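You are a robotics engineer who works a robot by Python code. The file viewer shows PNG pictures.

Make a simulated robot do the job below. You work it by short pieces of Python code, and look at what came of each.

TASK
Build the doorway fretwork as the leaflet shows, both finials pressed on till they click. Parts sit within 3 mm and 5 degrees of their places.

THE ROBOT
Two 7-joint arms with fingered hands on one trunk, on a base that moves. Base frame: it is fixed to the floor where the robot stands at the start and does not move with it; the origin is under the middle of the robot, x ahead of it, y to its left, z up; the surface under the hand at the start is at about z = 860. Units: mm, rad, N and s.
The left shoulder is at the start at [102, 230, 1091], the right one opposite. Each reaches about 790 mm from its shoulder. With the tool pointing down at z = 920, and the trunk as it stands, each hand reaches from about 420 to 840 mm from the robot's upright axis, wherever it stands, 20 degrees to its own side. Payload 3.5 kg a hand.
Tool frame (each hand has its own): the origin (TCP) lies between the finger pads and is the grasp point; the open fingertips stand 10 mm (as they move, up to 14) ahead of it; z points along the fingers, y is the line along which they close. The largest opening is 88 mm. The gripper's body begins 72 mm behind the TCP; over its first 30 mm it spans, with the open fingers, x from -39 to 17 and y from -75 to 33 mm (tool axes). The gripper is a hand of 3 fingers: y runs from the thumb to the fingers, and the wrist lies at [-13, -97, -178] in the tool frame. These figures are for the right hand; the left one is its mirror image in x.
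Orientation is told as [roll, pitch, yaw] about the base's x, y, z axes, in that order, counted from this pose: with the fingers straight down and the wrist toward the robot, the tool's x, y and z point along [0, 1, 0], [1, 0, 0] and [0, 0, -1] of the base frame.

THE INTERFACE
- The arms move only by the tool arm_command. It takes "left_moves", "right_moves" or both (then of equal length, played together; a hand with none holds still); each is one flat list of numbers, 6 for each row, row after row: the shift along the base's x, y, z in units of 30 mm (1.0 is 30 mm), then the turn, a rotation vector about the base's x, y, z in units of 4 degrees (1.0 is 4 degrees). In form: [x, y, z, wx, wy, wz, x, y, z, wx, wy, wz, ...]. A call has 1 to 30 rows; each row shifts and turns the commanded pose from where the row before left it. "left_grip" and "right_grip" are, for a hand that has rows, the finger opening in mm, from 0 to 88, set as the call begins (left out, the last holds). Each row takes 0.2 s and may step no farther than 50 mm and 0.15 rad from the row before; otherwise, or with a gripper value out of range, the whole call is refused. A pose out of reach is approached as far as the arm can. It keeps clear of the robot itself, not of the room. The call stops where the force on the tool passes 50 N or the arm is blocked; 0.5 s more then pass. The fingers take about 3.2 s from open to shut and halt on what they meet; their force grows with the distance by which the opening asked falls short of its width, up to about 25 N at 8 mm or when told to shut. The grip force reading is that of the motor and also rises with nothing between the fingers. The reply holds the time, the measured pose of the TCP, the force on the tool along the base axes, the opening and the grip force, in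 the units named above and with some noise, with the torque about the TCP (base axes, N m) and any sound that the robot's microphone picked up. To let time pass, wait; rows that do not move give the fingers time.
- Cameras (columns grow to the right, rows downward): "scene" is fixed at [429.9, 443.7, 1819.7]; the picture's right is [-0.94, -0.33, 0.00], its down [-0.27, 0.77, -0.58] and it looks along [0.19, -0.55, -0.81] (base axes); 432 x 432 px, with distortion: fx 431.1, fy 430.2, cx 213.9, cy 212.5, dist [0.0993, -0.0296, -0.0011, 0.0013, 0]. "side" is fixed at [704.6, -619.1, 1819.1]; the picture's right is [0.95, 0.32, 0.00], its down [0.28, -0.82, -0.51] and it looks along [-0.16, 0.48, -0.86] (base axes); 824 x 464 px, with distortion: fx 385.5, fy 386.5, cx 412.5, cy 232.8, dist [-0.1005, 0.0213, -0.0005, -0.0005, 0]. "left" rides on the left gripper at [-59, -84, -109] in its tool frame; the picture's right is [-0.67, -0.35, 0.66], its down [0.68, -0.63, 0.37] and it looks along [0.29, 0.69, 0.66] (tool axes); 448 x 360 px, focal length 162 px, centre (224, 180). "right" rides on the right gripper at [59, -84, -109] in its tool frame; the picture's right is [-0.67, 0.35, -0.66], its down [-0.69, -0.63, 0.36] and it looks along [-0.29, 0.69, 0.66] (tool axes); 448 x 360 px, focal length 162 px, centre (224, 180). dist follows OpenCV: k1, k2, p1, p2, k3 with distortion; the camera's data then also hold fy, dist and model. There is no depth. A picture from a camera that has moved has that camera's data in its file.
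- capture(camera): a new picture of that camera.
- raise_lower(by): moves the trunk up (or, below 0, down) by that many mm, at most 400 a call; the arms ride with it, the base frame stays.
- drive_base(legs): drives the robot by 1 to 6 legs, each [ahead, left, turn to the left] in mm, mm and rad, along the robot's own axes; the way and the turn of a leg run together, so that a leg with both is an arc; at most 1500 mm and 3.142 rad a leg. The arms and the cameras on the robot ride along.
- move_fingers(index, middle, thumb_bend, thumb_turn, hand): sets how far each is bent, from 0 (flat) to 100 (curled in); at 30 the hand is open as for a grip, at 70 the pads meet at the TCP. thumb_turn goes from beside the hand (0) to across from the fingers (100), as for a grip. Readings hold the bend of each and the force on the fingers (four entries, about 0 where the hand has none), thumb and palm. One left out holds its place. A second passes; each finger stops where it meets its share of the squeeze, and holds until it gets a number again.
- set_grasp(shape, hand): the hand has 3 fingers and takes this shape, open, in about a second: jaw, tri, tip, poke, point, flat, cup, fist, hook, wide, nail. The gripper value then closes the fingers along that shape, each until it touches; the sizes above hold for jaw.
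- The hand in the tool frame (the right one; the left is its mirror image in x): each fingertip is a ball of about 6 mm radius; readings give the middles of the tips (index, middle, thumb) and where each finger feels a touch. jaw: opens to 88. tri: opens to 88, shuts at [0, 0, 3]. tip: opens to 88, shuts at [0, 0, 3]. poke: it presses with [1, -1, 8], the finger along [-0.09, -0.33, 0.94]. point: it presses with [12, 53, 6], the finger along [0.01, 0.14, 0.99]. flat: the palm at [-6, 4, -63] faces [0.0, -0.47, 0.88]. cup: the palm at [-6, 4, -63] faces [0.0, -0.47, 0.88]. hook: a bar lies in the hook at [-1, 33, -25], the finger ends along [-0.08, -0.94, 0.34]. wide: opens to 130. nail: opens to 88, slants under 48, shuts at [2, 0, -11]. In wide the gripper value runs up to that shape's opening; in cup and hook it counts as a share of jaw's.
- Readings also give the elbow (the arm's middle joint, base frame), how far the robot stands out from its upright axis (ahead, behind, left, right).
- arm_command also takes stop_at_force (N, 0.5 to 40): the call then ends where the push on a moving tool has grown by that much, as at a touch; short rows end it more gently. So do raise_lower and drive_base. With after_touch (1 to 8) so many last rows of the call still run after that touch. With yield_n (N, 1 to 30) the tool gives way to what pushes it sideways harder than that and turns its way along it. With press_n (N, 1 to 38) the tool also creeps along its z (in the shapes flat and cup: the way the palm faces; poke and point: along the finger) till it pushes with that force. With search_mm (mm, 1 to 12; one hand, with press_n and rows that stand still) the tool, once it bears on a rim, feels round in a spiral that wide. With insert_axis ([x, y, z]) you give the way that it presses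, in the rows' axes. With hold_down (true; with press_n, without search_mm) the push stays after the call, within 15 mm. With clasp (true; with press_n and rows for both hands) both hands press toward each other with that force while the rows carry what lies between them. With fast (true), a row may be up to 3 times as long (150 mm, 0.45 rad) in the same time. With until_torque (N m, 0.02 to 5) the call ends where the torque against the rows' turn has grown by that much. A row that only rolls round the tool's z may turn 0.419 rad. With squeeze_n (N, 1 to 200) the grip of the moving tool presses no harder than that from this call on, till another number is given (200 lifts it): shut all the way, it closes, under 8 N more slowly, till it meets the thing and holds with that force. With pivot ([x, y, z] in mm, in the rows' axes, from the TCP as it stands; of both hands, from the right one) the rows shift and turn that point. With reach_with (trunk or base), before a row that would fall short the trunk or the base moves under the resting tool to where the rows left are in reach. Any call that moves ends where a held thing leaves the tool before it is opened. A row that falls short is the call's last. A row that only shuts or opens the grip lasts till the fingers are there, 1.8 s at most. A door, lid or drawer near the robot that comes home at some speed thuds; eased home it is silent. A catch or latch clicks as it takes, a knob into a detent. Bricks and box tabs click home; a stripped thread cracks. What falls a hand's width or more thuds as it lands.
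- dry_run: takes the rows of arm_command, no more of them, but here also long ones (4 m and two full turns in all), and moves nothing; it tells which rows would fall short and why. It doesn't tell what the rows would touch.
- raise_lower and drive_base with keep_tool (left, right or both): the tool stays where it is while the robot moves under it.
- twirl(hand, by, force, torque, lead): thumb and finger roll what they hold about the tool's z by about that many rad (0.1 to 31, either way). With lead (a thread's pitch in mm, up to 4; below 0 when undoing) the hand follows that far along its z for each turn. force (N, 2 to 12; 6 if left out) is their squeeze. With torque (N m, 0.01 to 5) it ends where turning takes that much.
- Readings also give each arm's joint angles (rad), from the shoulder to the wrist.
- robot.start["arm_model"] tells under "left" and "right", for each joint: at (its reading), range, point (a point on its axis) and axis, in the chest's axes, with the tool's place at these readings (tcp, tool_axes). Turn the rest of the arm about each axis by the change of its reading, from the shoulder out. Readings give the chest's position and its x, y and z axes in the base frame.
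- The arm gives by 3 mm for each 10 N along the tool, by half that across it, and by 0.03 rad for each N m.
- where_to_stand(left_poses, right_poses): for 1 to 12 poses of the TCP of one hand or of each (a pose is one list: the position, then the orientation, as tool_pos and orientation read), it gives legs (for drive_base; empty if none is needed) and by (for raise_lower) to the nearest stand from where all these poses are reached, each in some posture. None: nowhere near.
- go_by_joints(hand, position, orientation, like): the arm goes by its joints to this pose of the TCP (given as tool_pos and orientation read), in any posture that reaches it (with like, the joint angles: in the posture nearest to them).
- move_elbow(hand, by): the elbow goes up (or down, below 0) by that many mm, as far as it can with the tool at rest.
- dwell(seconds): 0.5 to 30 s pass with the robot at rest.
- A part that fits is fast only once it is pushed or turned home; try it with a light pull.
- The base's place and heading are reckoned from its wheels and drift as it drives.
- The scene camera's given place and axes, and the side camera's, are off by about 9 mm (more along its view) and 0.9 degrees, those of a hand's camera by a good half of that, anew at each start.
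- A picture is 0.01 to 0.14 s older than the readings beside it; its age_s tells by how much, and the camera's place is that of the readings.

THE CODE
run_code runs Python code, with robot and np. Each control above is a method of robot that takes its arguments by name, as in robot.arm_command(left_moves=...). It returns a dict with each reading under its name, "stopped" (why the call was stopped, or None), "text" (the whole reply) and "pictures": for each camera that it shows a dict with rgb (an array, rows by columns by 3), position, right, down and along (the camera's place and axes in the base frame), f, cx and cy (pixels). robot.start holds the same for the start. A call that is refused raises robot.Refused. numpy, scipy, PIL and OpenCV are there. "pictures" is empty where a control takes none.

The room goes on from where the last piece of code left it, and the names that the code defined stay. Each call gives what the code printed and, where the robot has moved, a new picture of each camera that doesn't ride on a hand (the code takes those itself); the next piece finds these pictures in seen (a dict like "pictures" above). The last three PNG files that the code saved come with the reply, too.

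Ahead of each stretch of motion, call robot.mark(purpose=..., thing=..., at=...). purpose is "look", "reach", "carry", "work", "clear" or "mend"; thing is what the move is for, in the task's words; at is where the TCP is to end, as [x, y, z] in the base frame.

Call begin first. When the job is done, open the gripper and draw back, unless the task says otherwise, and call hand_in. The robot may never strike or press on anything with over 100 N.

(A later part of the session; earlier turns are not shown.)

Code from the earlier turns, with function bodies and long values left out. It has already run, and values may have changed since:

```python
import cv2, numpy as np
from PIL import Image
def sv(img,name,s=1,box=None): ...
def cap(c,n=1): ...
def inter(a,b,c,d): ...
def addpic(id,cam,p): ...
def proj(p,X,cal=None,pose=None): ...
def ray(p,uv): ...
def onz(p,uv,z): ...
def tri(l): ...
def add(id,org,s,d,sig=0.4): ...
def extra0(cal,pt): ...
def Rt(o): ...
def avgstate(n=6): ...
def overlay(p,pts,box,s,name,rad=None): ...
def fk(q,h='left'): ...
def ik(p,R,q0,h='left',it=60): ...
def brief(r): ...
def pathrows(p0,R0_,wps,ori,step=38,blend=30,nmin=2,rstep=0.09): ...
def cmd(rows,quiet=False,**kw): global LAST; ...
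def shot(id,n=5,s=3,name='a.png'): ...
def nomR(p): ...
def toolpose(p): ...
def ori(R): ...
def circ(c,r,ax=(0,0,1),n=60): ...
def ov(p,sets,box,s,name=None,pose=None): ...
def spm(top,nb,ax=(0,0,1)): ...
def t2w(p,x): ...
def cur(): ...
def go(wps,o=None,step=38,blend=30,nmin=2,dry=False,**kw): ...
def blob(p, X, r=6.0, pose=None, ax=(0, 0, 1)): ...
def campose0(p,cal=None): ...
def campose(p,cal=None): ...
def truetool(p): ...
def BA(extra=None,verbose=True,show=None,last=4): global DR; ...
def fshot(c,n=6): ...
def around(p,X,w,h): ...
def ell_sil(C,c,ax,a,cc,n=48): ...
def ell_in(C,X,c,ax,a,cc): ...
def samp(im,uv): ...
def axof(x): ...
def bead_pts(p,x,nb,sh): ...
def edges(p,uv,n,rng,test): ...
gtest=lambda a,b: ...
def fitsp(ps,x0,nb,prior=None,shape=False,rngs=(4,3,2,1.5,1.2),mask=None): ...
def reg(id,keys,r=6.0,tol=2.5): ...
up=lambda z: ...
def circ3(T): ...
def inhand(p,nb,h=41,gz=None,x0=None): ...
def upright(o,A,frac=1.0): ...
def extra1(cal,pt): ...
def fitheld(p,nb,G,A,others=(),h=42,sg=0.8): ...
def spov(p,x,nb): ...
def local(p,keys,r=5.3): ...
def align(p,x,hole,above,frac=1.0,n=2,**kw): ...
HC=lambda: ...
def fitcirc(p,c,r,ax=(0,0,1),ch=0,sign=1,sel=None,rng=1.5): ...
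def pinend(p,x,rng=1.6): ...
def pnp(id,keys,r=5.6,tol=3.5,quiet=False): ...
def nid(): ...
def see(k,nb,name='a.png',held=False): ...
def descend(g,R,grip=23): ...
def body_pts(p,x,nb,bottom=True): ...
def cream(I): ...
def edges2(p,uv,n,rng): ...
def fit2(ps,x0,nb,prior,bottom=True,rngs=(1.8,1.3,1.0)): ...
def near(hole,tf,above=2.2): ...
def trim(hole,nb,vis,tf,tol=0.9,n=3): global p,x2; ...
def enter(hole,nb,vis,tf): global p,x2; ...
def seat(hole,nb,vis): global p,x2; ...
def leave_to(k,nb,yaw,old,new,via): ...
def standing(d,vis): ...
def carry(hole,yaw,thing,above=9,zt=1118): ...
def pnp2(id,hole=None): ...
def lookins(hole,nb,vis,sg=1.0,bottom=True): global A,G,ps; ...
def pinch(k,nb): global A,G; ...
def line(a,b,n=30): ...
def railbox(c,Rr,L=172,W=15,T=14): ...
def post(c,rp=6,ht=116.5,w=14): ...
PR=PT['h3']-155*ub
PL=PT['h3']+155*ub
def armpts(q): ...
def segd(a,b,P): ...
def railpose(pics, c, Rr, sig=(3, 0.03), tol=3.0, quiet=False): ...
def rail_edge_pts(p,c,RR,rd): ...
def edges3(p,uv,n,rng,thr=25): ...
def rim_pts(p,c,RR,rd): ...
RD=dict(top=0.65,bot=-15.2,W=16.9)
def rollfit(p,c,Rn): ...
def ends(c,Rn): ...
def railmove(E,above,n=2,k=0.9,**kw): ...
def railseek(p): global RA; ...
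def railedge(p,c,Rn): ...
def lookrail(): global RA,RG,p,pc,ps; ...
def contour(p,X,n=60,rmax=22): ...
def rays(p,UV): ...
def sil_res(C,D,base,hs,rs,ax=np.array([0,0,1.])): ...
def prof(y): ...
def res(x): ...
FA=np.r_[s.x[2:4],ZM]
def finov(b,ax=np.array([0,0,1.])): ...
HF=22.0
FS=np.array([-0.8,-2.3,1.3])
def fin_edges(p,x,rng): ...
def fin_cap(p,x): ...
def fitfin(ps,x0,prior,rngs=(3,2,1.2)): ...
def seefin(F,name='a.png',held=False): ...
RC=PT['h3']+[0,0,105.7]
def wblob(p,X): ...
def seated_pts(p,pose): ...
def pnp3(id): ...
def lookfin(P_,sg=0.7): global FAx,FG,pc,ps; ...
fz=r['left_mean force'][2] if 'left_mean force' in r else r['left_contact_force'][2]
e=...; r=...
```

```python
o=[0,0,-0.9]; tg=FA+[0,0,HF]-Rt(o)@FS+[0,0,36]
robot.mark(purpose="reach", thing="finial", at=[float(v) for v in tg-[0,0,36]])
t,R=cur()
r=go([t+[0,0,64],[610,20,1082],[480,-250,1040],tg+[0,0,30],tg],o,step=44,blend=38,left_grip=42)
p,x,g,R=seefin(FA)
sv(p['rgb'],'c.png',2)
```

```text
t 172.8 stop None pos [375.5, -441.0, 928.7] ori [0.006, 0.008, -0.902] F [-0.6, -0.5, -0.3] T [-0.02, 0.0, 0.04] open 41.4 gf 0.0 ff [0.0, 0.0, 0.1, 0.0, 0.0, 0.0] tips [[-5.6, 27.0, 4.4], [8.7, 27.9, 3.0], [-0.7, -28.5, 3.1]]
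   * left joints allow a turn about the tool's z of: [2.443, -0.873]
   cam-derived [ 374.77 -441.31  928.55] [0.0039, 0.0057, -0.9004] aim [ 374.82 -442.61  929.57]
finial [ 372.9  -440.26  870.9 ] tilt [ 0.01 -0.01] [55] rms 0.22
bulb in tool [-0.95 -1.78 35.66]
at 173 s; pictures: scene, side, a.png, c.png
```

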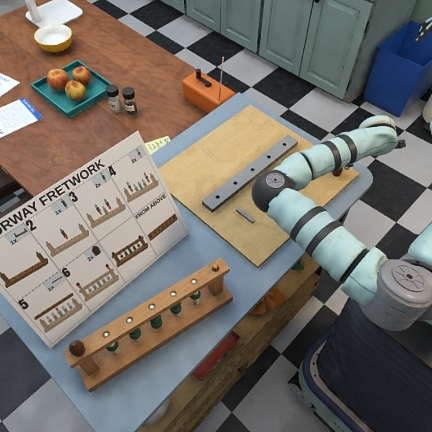

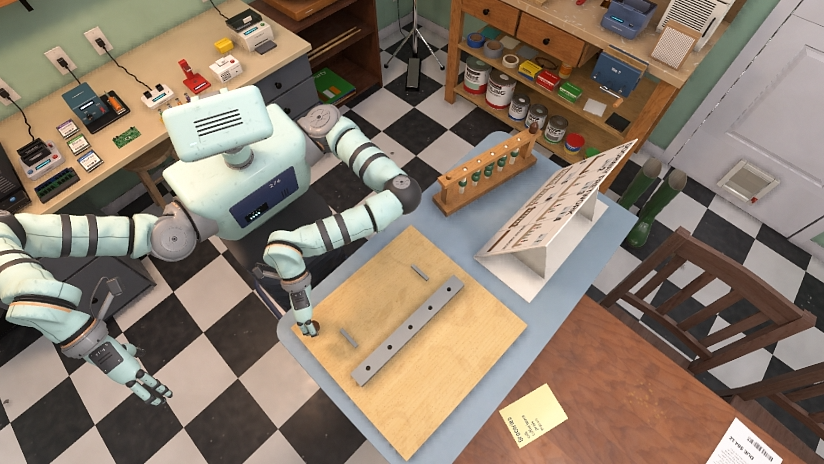

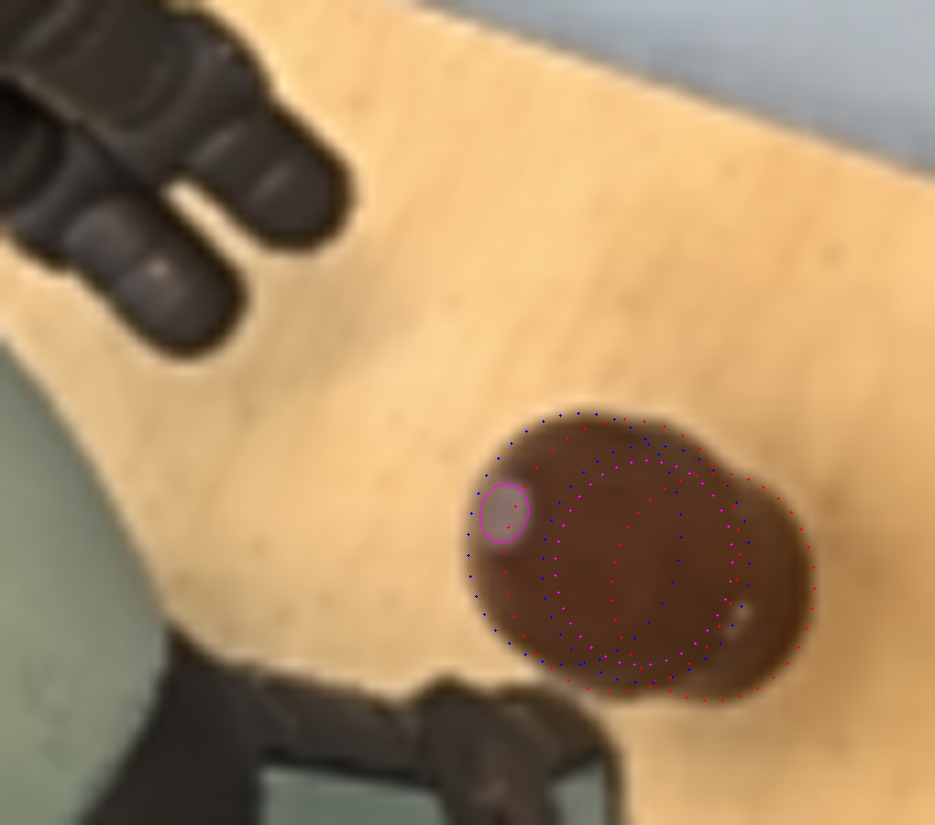

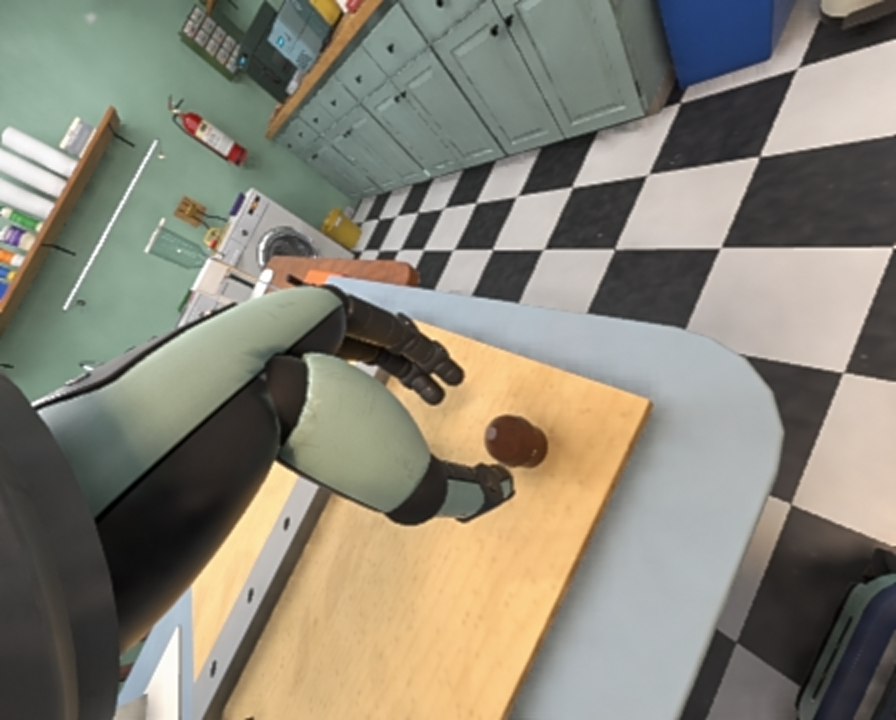

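```python
FA2=x[:3].copy()
d=R@(g-FS); print(d)
w=np.array([0.4,0.35,0.25])
r=cmd([np.r_[d*k/30,0,0,0] for k in w],left_grip=33)
p,x,g,R=seefin(FA2)
print('err',g-FS)
if np.abs(g-FS)[0]<1.2 and np.abs(g-FS)[1]<1.8 and np.abs(g-FS)[2]<1.5:
    r=cmd([[0]*6],left_grip=14,squeeze_n=4)
    p,x,g,R=seefin(FA2,'b.png',held=True)
```

```text
[  0.19  -0.27 -34.36]
t 173.9 stop None pos [375.0, -441.8, 894.1] ori [0.006, 0.008, -0.902] F [0.6, -0.4, 1.2] T [-0.01, 0.01, 0.0] open 32.8 gf 0.1 ff [0.0, 0.0, 0.1, 0.0, 0.1, 0.1] tips [[-4.7, 21.2, 2.7], [9.4, 22.0, 2.5], [-0.6, -23.0, 1.4]]
   * left joints allow a turn about the tool's z of: [2.618, -0.873]
finial [ 373.03 -440.55  871.13] tilt [0.03 0.01] [52] rms 0.18
bulb in tool [-0.97 -3.    2.13]
err [-0.17 -0.7   0.83]
t 175.2 stop None pos [375.0, -441.9, 894.2] ori [0.006, 0.008, -0.902] F [0.2, 0.7, 0.8] T [0.03, 0.02, 0.01] open 19.3 gf 4.1 ff [2.0, 1.1, 0.1, 0.0, 3.3, 0.1] tips [[-6.1, 14.6, 3.0], [9.3, 13.8, 2.8], [-0.3, -16.8, 1.8]]
   * left_mean force: [0.01, 0.06, 0.3]
   * left_touch: [[-3.8, 11.8, 3.8], [6.2, 11.4, 4.6], [-0.2, -12.5, 3.4]]
   * right_mean force: [0.13, 0.16, -0.18]
   * left joints allow a turn about the tool's z of: [2.618, -0.873]
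finial [ 372.92 -440.39  870.72] tilt [ 1.04 -0.51] [36] rms 0.18
bulb in tool [-0.76 -2.86  2.66]
at 175 s; pictures: scene, side, a.png, b.png
```

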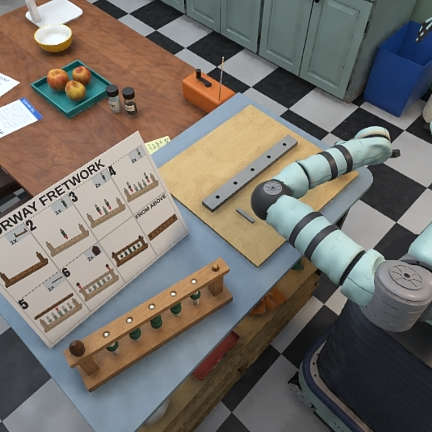

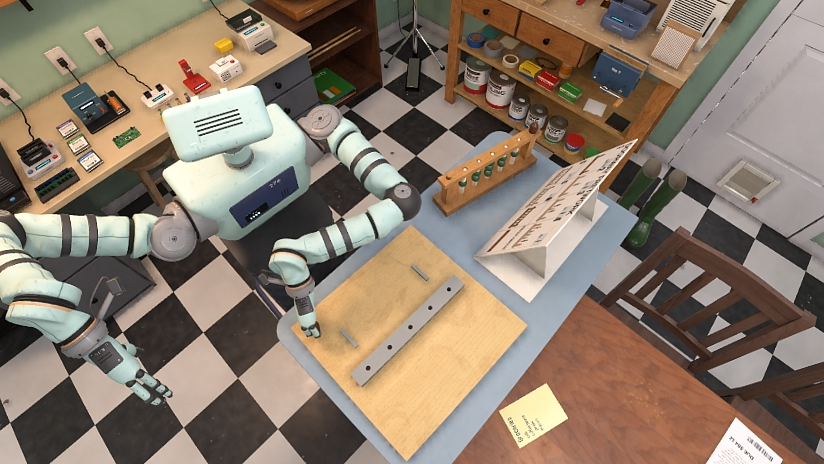

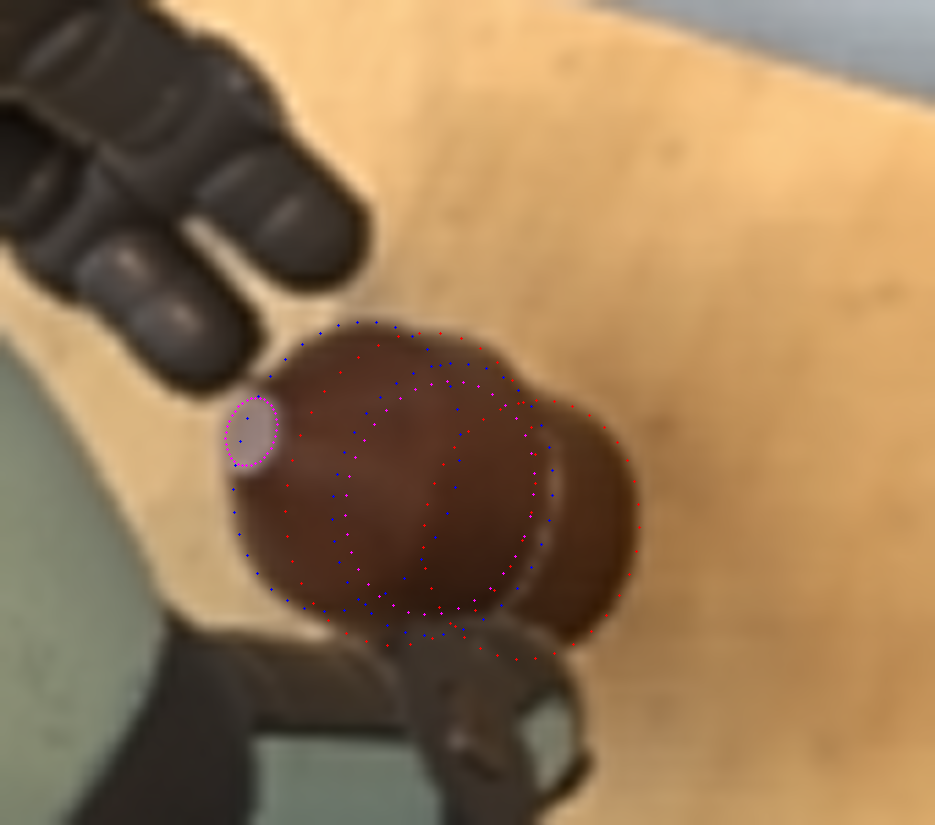

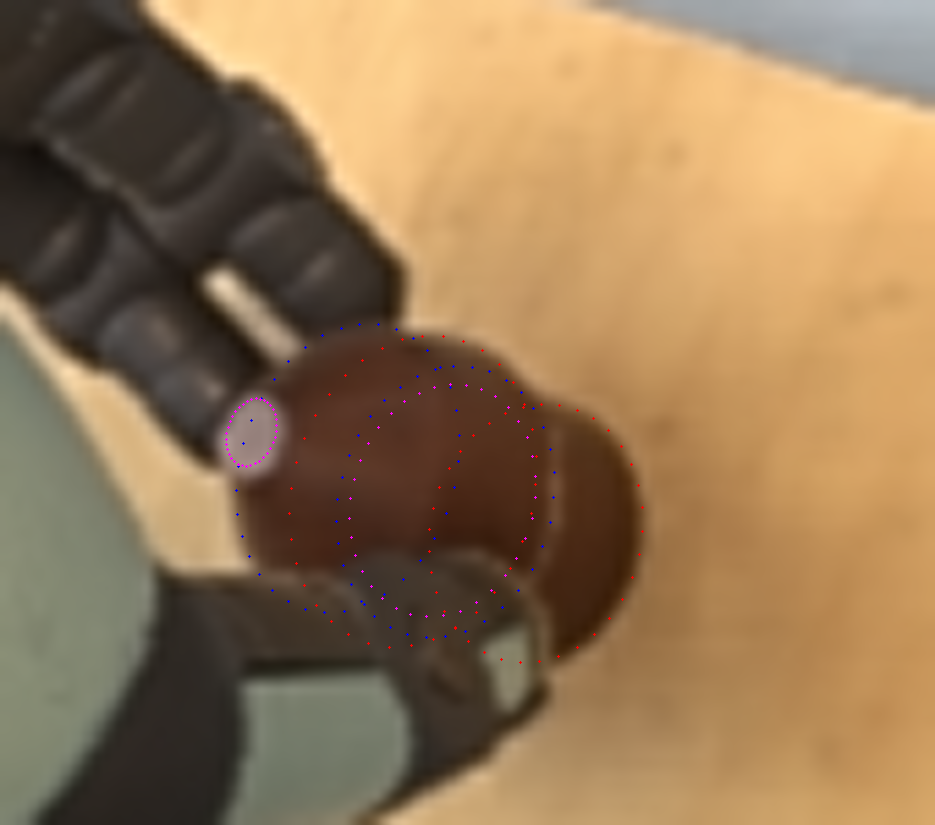

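```python
FG=(g+np.array([-0.97,-3.0,2.13]))/2; FAx=R.T@np.array([0,0,1.])
o=[0,0,-0.7]; tg=PR+[0,0,117.7+9+HF]-Rt(o)@FG
robot.mark(purpose="carry", thing="finial", at=[float(v) for v in tg-[0,0,20]])
t,R=cur()
r=go([t+[0,0,60],[470,-260,1040],tg+[0,0,42],tg],o,step=42,blend=34)
p,x,e=lookfin(PR)
```

```text
t 180.2 stop None pos [580.5, 21.9, 1035.6] ori [-0.004, -0.002, -0.708] F [0.4, -0.5, -0.1] T [0.0, -0.02, -0.04] open 18.0 gf 4.0 ff [2.1, 1.2, 0.0, 0.0, 2.9, 0.0] tips [[-4.5, 14.5, 4.4], [9.3, 13.8, 2.8], [-0.3, -16.8, 1.8]]
   * left_touch: [[-4.1, 11.0, 5.4], [8.1, 9.5, 4.6], [0.0, -11.3, 4.0]]
   * left joints allow a turn about the tool's z of: [0.873, -1.92]
   cam-derived [ 581.3    21.8  1036.46] [-0.0038, -0.0057, -0.7067] aim [ 578.98   23.42 1037.79]
pnp3 [('h1', [0.2, 0.3]), ('h2', [0.5, 0.3]), ('h3', [0.4, 0.2]), ('h4', [0.6, 0.8])] 95 [ 0.17  0.55 -0.98  0.26  0.96 -0.2 ]
finial [ 577.92   24.27 1010.73] tilt [ 0.48 -1.27] [36] rms 0.21
FG [-0.87 -2.93  2.4 ] -> [-1.02 -3.41  2.65] | pin top - finial base [-1.74  0.38 -6.33] | base over rail 17.68
at 180 s; pictures: scene, side, a.png, b.png, c.png
```

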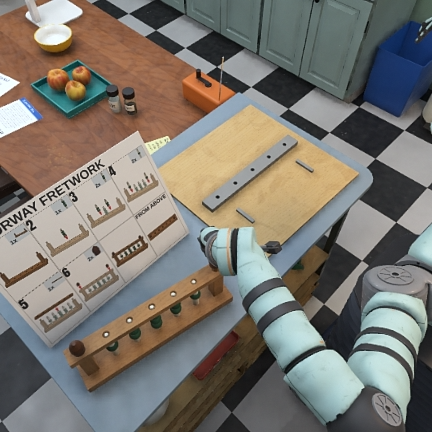

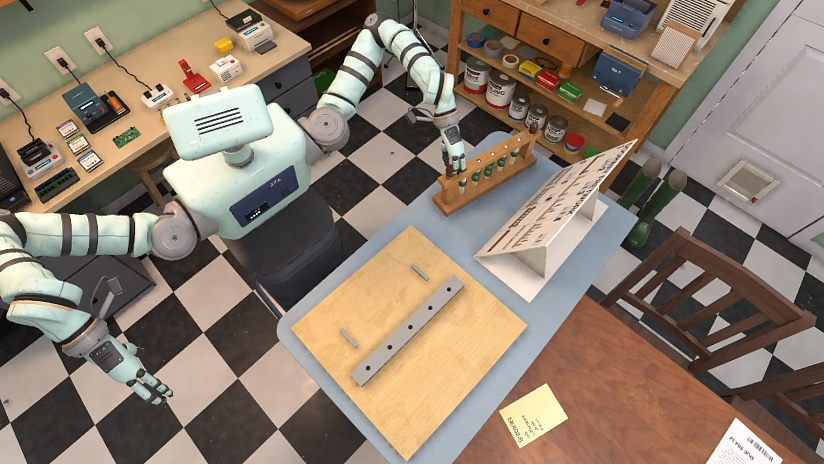

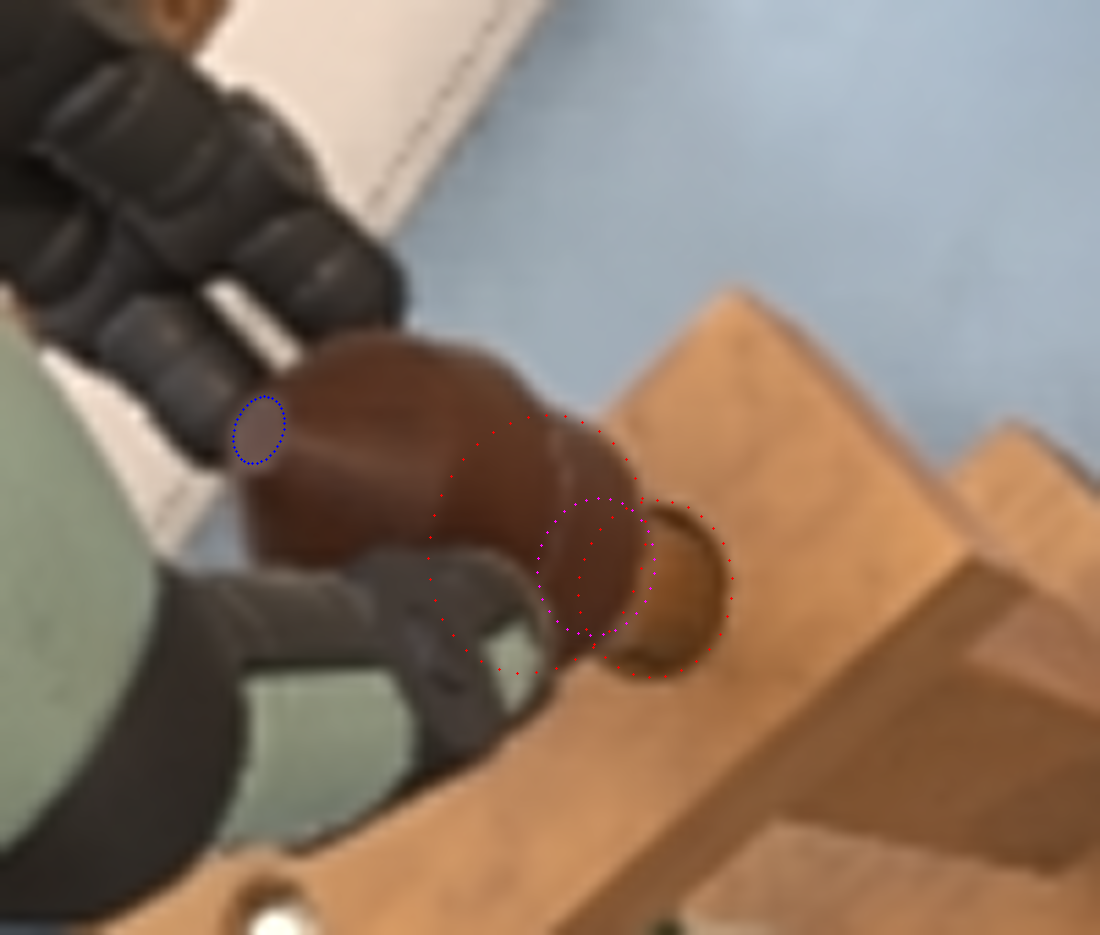

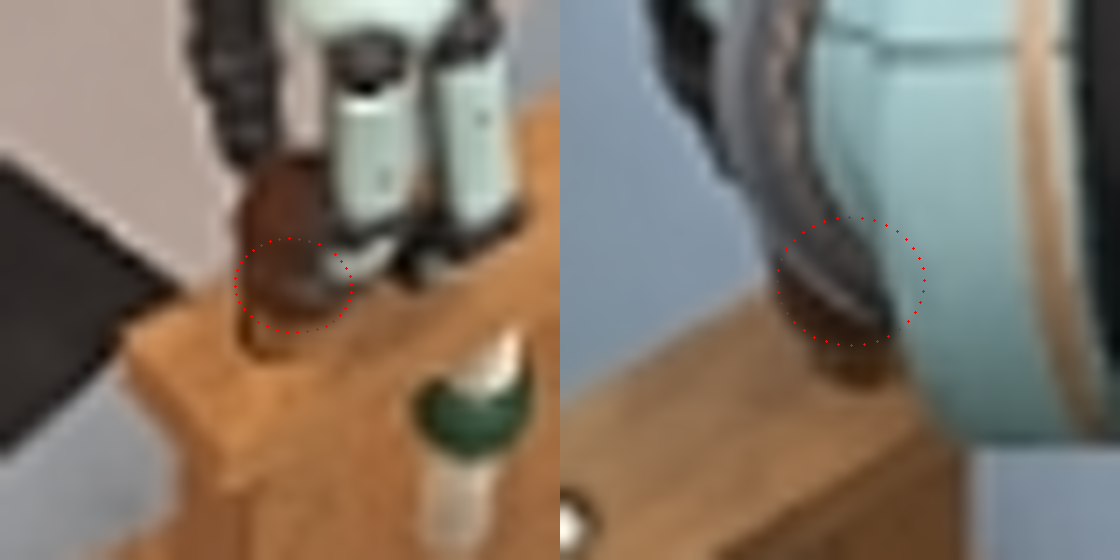

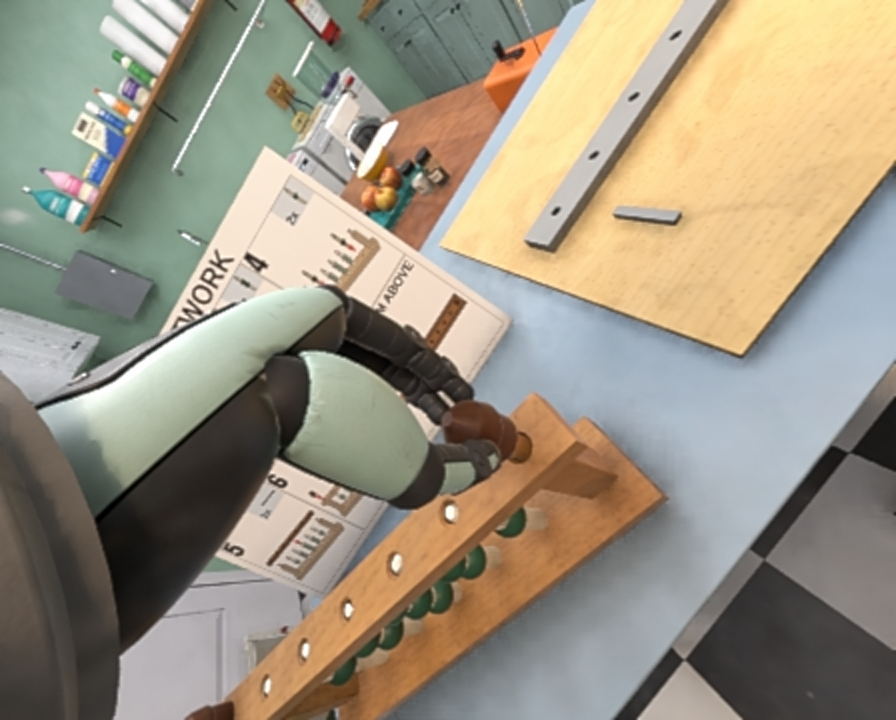

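```python
r=cmd([[-0.6/30,0.15/30,-1.8/30,0,0,0]]*2,stop_at_force=2.5)
p,x,e=lookfin(PR)
if np.hypot(*e[:2])<0.9:
    n=5; dz=(e[2]-4.5)/n
    r=cmd([[0.35*e[0]/30,0.35*e[1]/30,dz/30,0,0,0]]+[[0,0,dz/30,0,0,0]]*(n-1),stop_at_force=2.5)
    p,x,e=lookfin(PR)
```

```text
t 181.1 stop None pos [578.5, 23.4, 1033.2] ori [-0.004, -0.002, -0.708] F [0.2, -0.3, 0.9] T [0.0, 0.01, -0.03] open 18.0 gf 4.0 ff [1.9, 1.1, 0.1, 0.0, 2.9, 0.0] tips [[-4.5, 14.5, 4.4], [9.3, 13.8, 2.8], [-0.3, -16.8, 1.8]]
   * left_touch: [[-4.4, 11.0, 4.4], [6.4, 10.7, 3.8], [-0.6, -11.9, 3.8]]
   * left joints allow a turn about the tool's z of: [0.873, -1.92]
pnp3 [('h1', [0.3, 0.3]), ('h2', [0.4, 0.5]), ('h3', [0.1, 0.2]), ('h4', [0.5, 0.4])] 94 [ 0.43 -0.13 -0.42 -0.62  0.38  0.67]
finial [ 575.71   24.03 1008.53] tilt [ 0.44 -1.59] [27] rms 0.19
FG [-1.02 -3.41  2.65] -> [-1.11 -3.58  2.71] | pin top - finial base [ 0.47  0.62 -4.14] | base over rail 15.49
t 182.5 stop None pos [576.7, 22.8, 1025.0] ori [-0.004, -0.002, -0.708] F [0.2, 0.5, -0.2] T [-0.01, 0.0, 0.01] open 17.9 gf 4.1 ff [2.3, 1.6, 0.0, 0.1, 2.9, 0.0] tips [[-5.2, 14.7, 3.9], [9.3, 13.8, 2.8], [0.4, -16.1, 2.2]]
   * left_touch: [[-3.9, 11.1, 4.1], [6.6, 11.4, 4.9], [0.8, -11.3, 3.4]]
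   * left joints allow a turn about the tool's z of: [0.873, -1.92]
pnp3 [('h1', [0.3, 0.6]), ('h2', [0.4, 0.5]), ('h3', [0.4, 0.4]), ('h4', [0.6, 0.1])] 102 [ 0.42 -1.04 -0.4  -1.08 -0.03  0.89]
finial [574.63  24.67 999.18] tilt [-1.69 -2.06] [30] rms 0.22
FG [-1.11 -3.58  2.71] -> [-0.89 -3.48  2.78] | pin top - finial base [ 1.55 -0.03  5.22] | base over rail 6.13
at 183 s; pictures: scene, side, a.png, b.png, c.png
```

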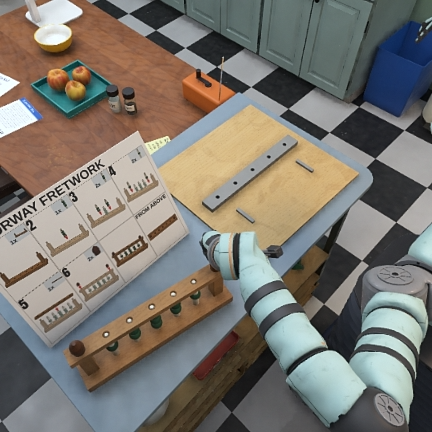

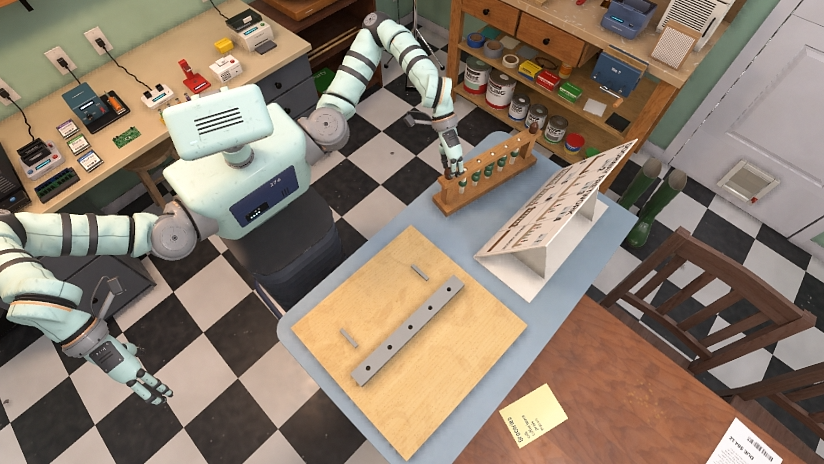

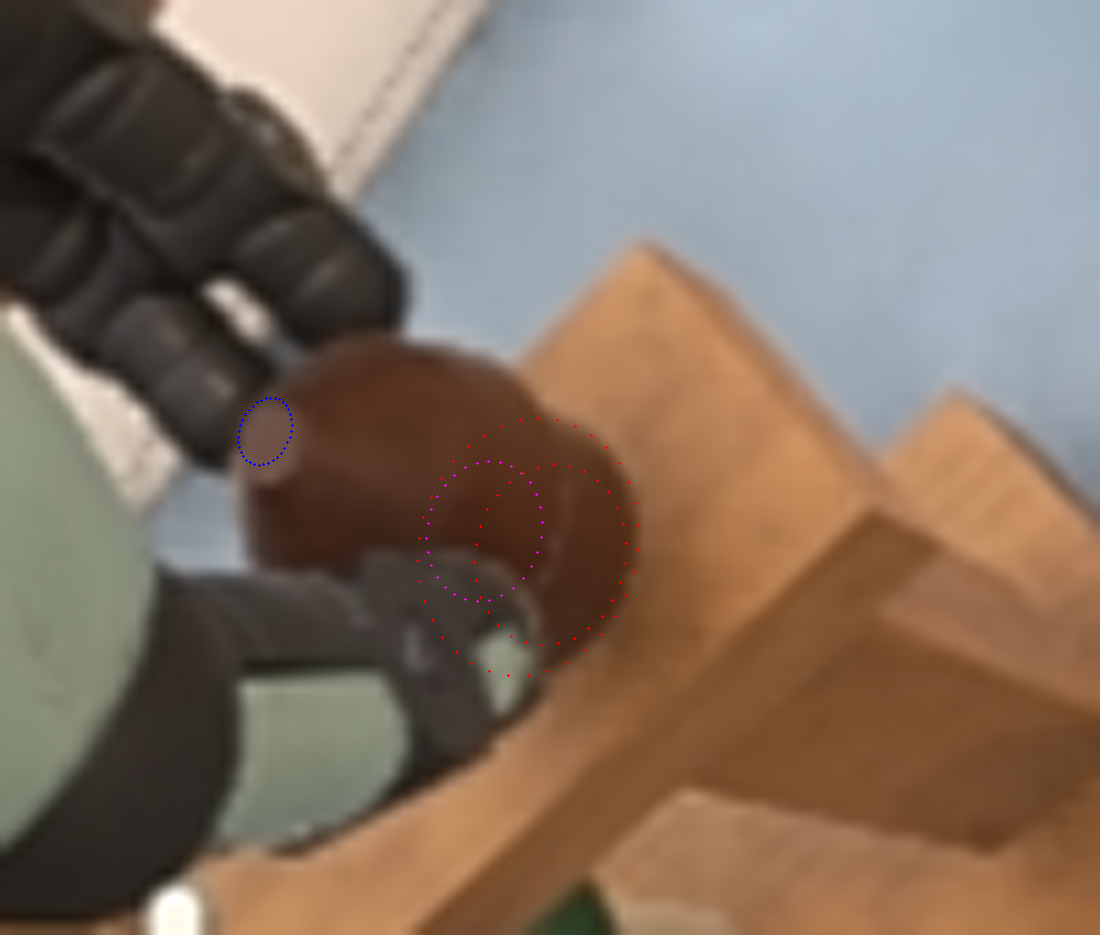

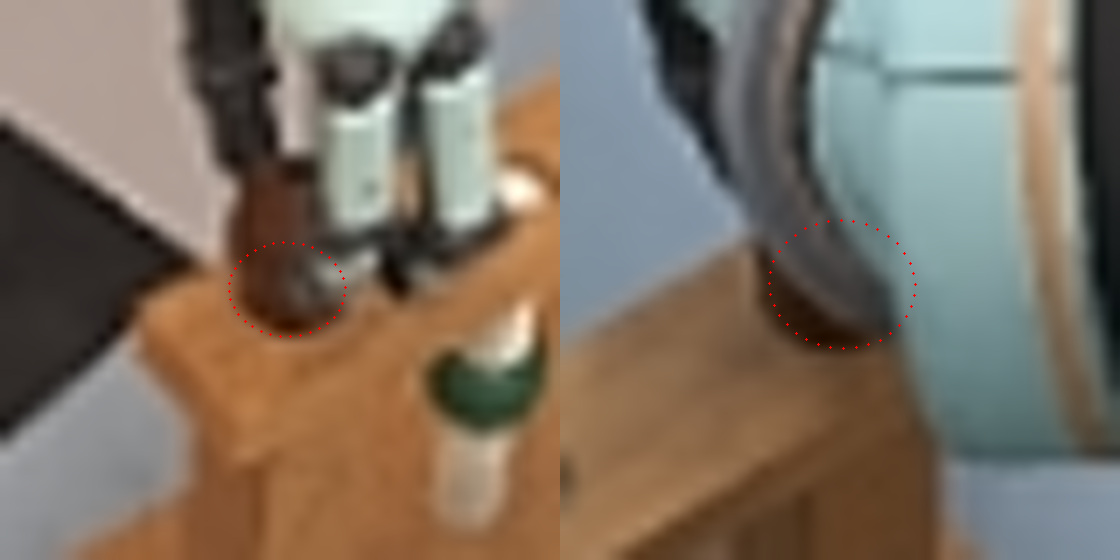

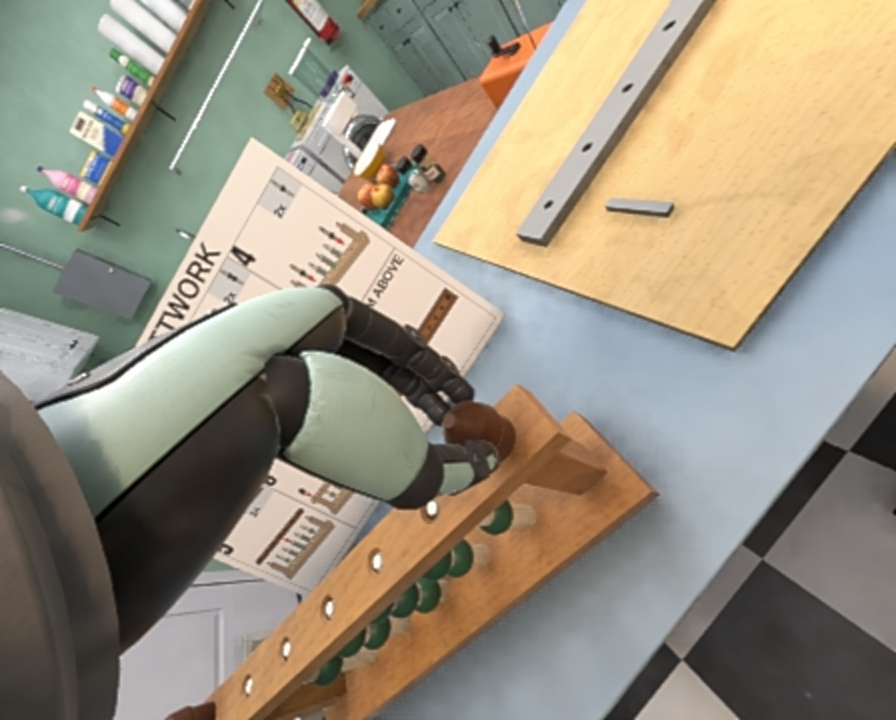

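```python
robot.mark(purpose="work", thing="finial", at=[578.6,23.0,1017.5])
r=cmd([[0.55/30,0.1/30,-1.2/30,0,0,0]]*2+[[0,0,-1.5/30,0,0,0]]*3+[[0,0,-1.2/30,0,0,0]]*3,stop_at_force=11,left_grip=8,squeeze_n=14)
p,x,e=lookfin(PR,1.0)
```

```text
t 184.0 stop stopped in row 5 (left hand): the force on the tool changed by as much as was asked; the commanded pose now lies on the row's line, as far along as the tool got pos [578.9, 22.1, 1026.4] ori [-0.004, -0.003, -0.709] F [-1.9, 0.4, 4.7] T [0.02, 0.02, 0.02] open 14.0 gf 5.1 ff [1.6, 1.1, 0.0, 0.0, 3.6, 0.1] tips [[-4.8, 9.3, 2.6], [9.4, 11.5, 1.5], [0.8, -12.8, 2.0]]
   * left_touch: [[-2.7, 7.0, 6.0], [6.1, 8.6, 7.8], [-0.5, -10.4, 5.5]]
   * left joints allow a turn about the tool's z of: [0.873, -1.92]
   * heard: snap
   * stopped in row 5 (left hand): the force on the tool changed by as much as was asked; the commanded pose now lies on the row's line, as far along as the tool got
pnp3 [('h1', [0.3, 0.5]), ('h2', [0.4, 0.4]), ('h3', [0.4, 0.3]), ('h4', [0.4, 0.3])] 97 [-0.2  -0.97 -0.99 -1.58  1.32  0.15]
finial [ 576.31   24.05 1001.2 ] tilt [-1.45 -2.3 ] [6] rms 0.28
FG [-0.89 -3.48  2.78] -> [-0.72 -3.67  2.81] | pin top - finial base [-0.13  0.6   3.19] | base over rail 8.16
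at 184 s; pictures: scene, side, a.png, b.png, c.png
```

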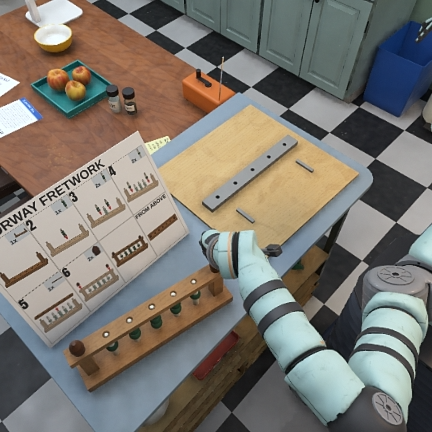

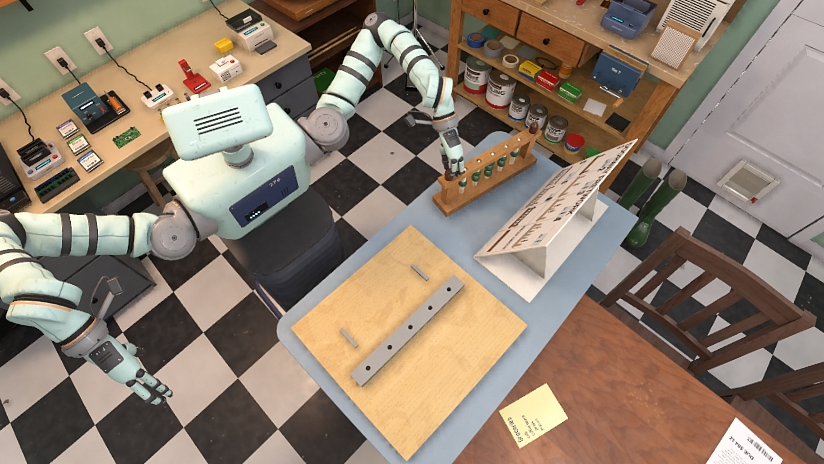

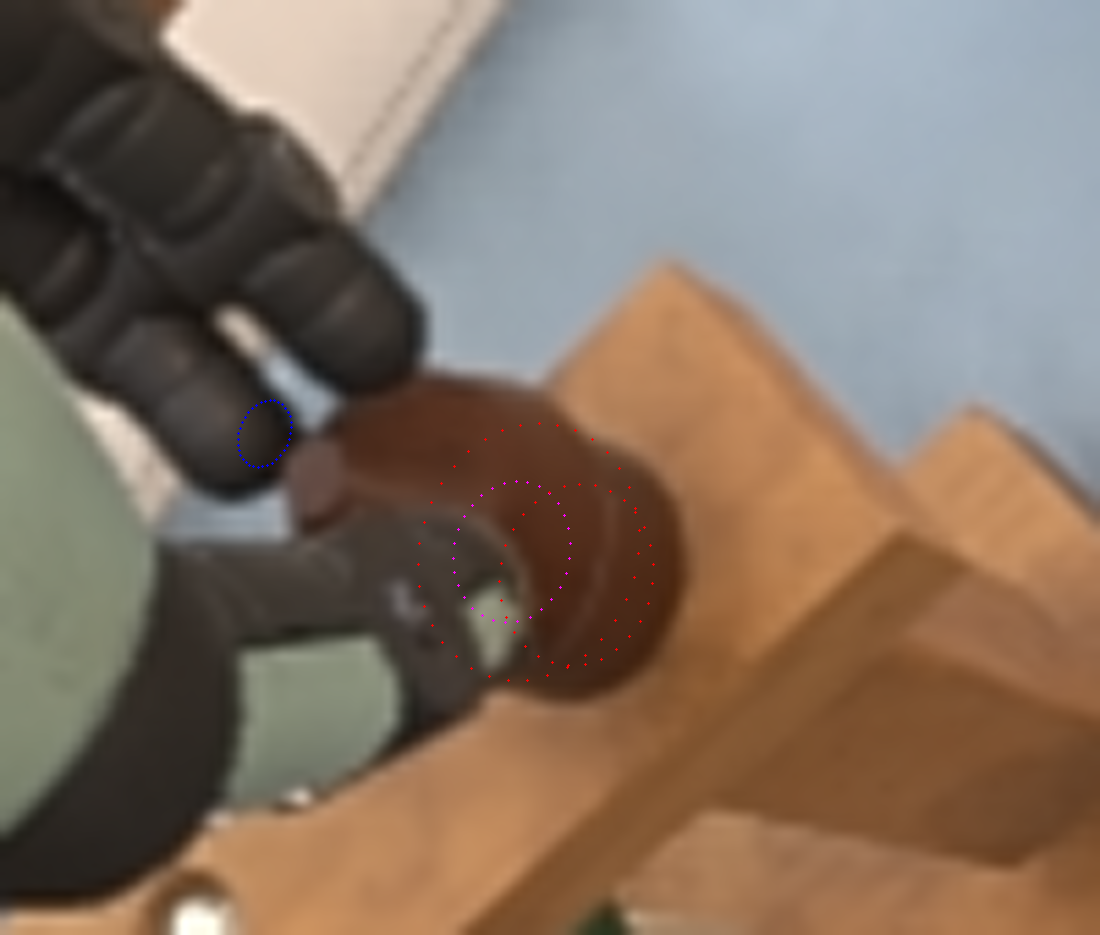

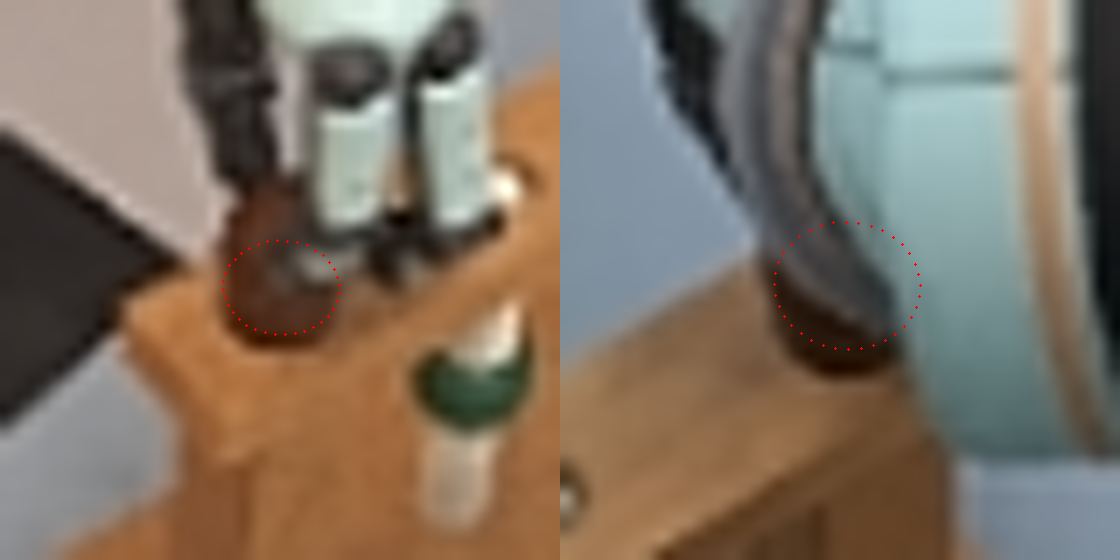

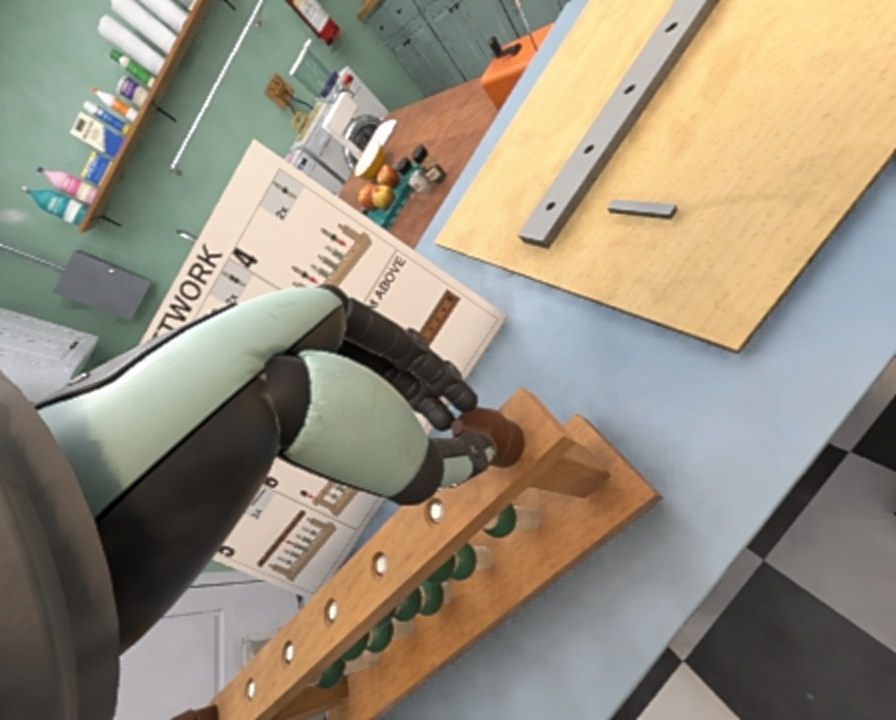

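```python
def seat(P_,views=None,name='a.png'):
    id=nid(); p=shot(id,name=None); pnp3(id); t,R=truetool(p)
    z0=RC[2]+RD['top']
    x=fitfin([p],np.r_[P_[0],P_[1],z0,0,0],lambda x:np.r_[(x[:2]-P_[:2])/0.5,(x[2]-z0)/5,x[3:5]/0.04])
    print('off pin',x[:2]-P_[:2],'base over rail',x[2]-z0,'bulb in tool',R.T@(x[:3]+HF*axof(x)-t))
    ov(p,finov(x[:3],axof(x))[::5],(200,170,300,255),11,name)
    return p,x,t,R
p,x,t,R=seat(PR)
ps=fshot('side',8); ps['cx']+=0.04; pc=fshot('scene',8)
Image.fromarray(np.hstack([ov(q,finov(x[:3],axof(x))[:1],around(q,x[:3],20,20),14) for q in(ps,pc)])).save('b.png')
```

```text
pnp3 [('h1', [0.3, 0.5]), ('h2', [0.4, 0.4]), ('h3', [0.4, 0.3]), ('h4', [0.5, 0.3])] 97 [-0.2  -0.97 -1.01 -1.54  1.3   0.15]
finial [575.82  24.38 993.56] tilt [ 1.03 -1.02] [43] rms 0.24
off pin [-0.35 -0.27] base over rail 0.5128548529302179 bulb in tool [ 0.24 -3.88 10.42]
at 184 s; pictures: a.png, b.png
```

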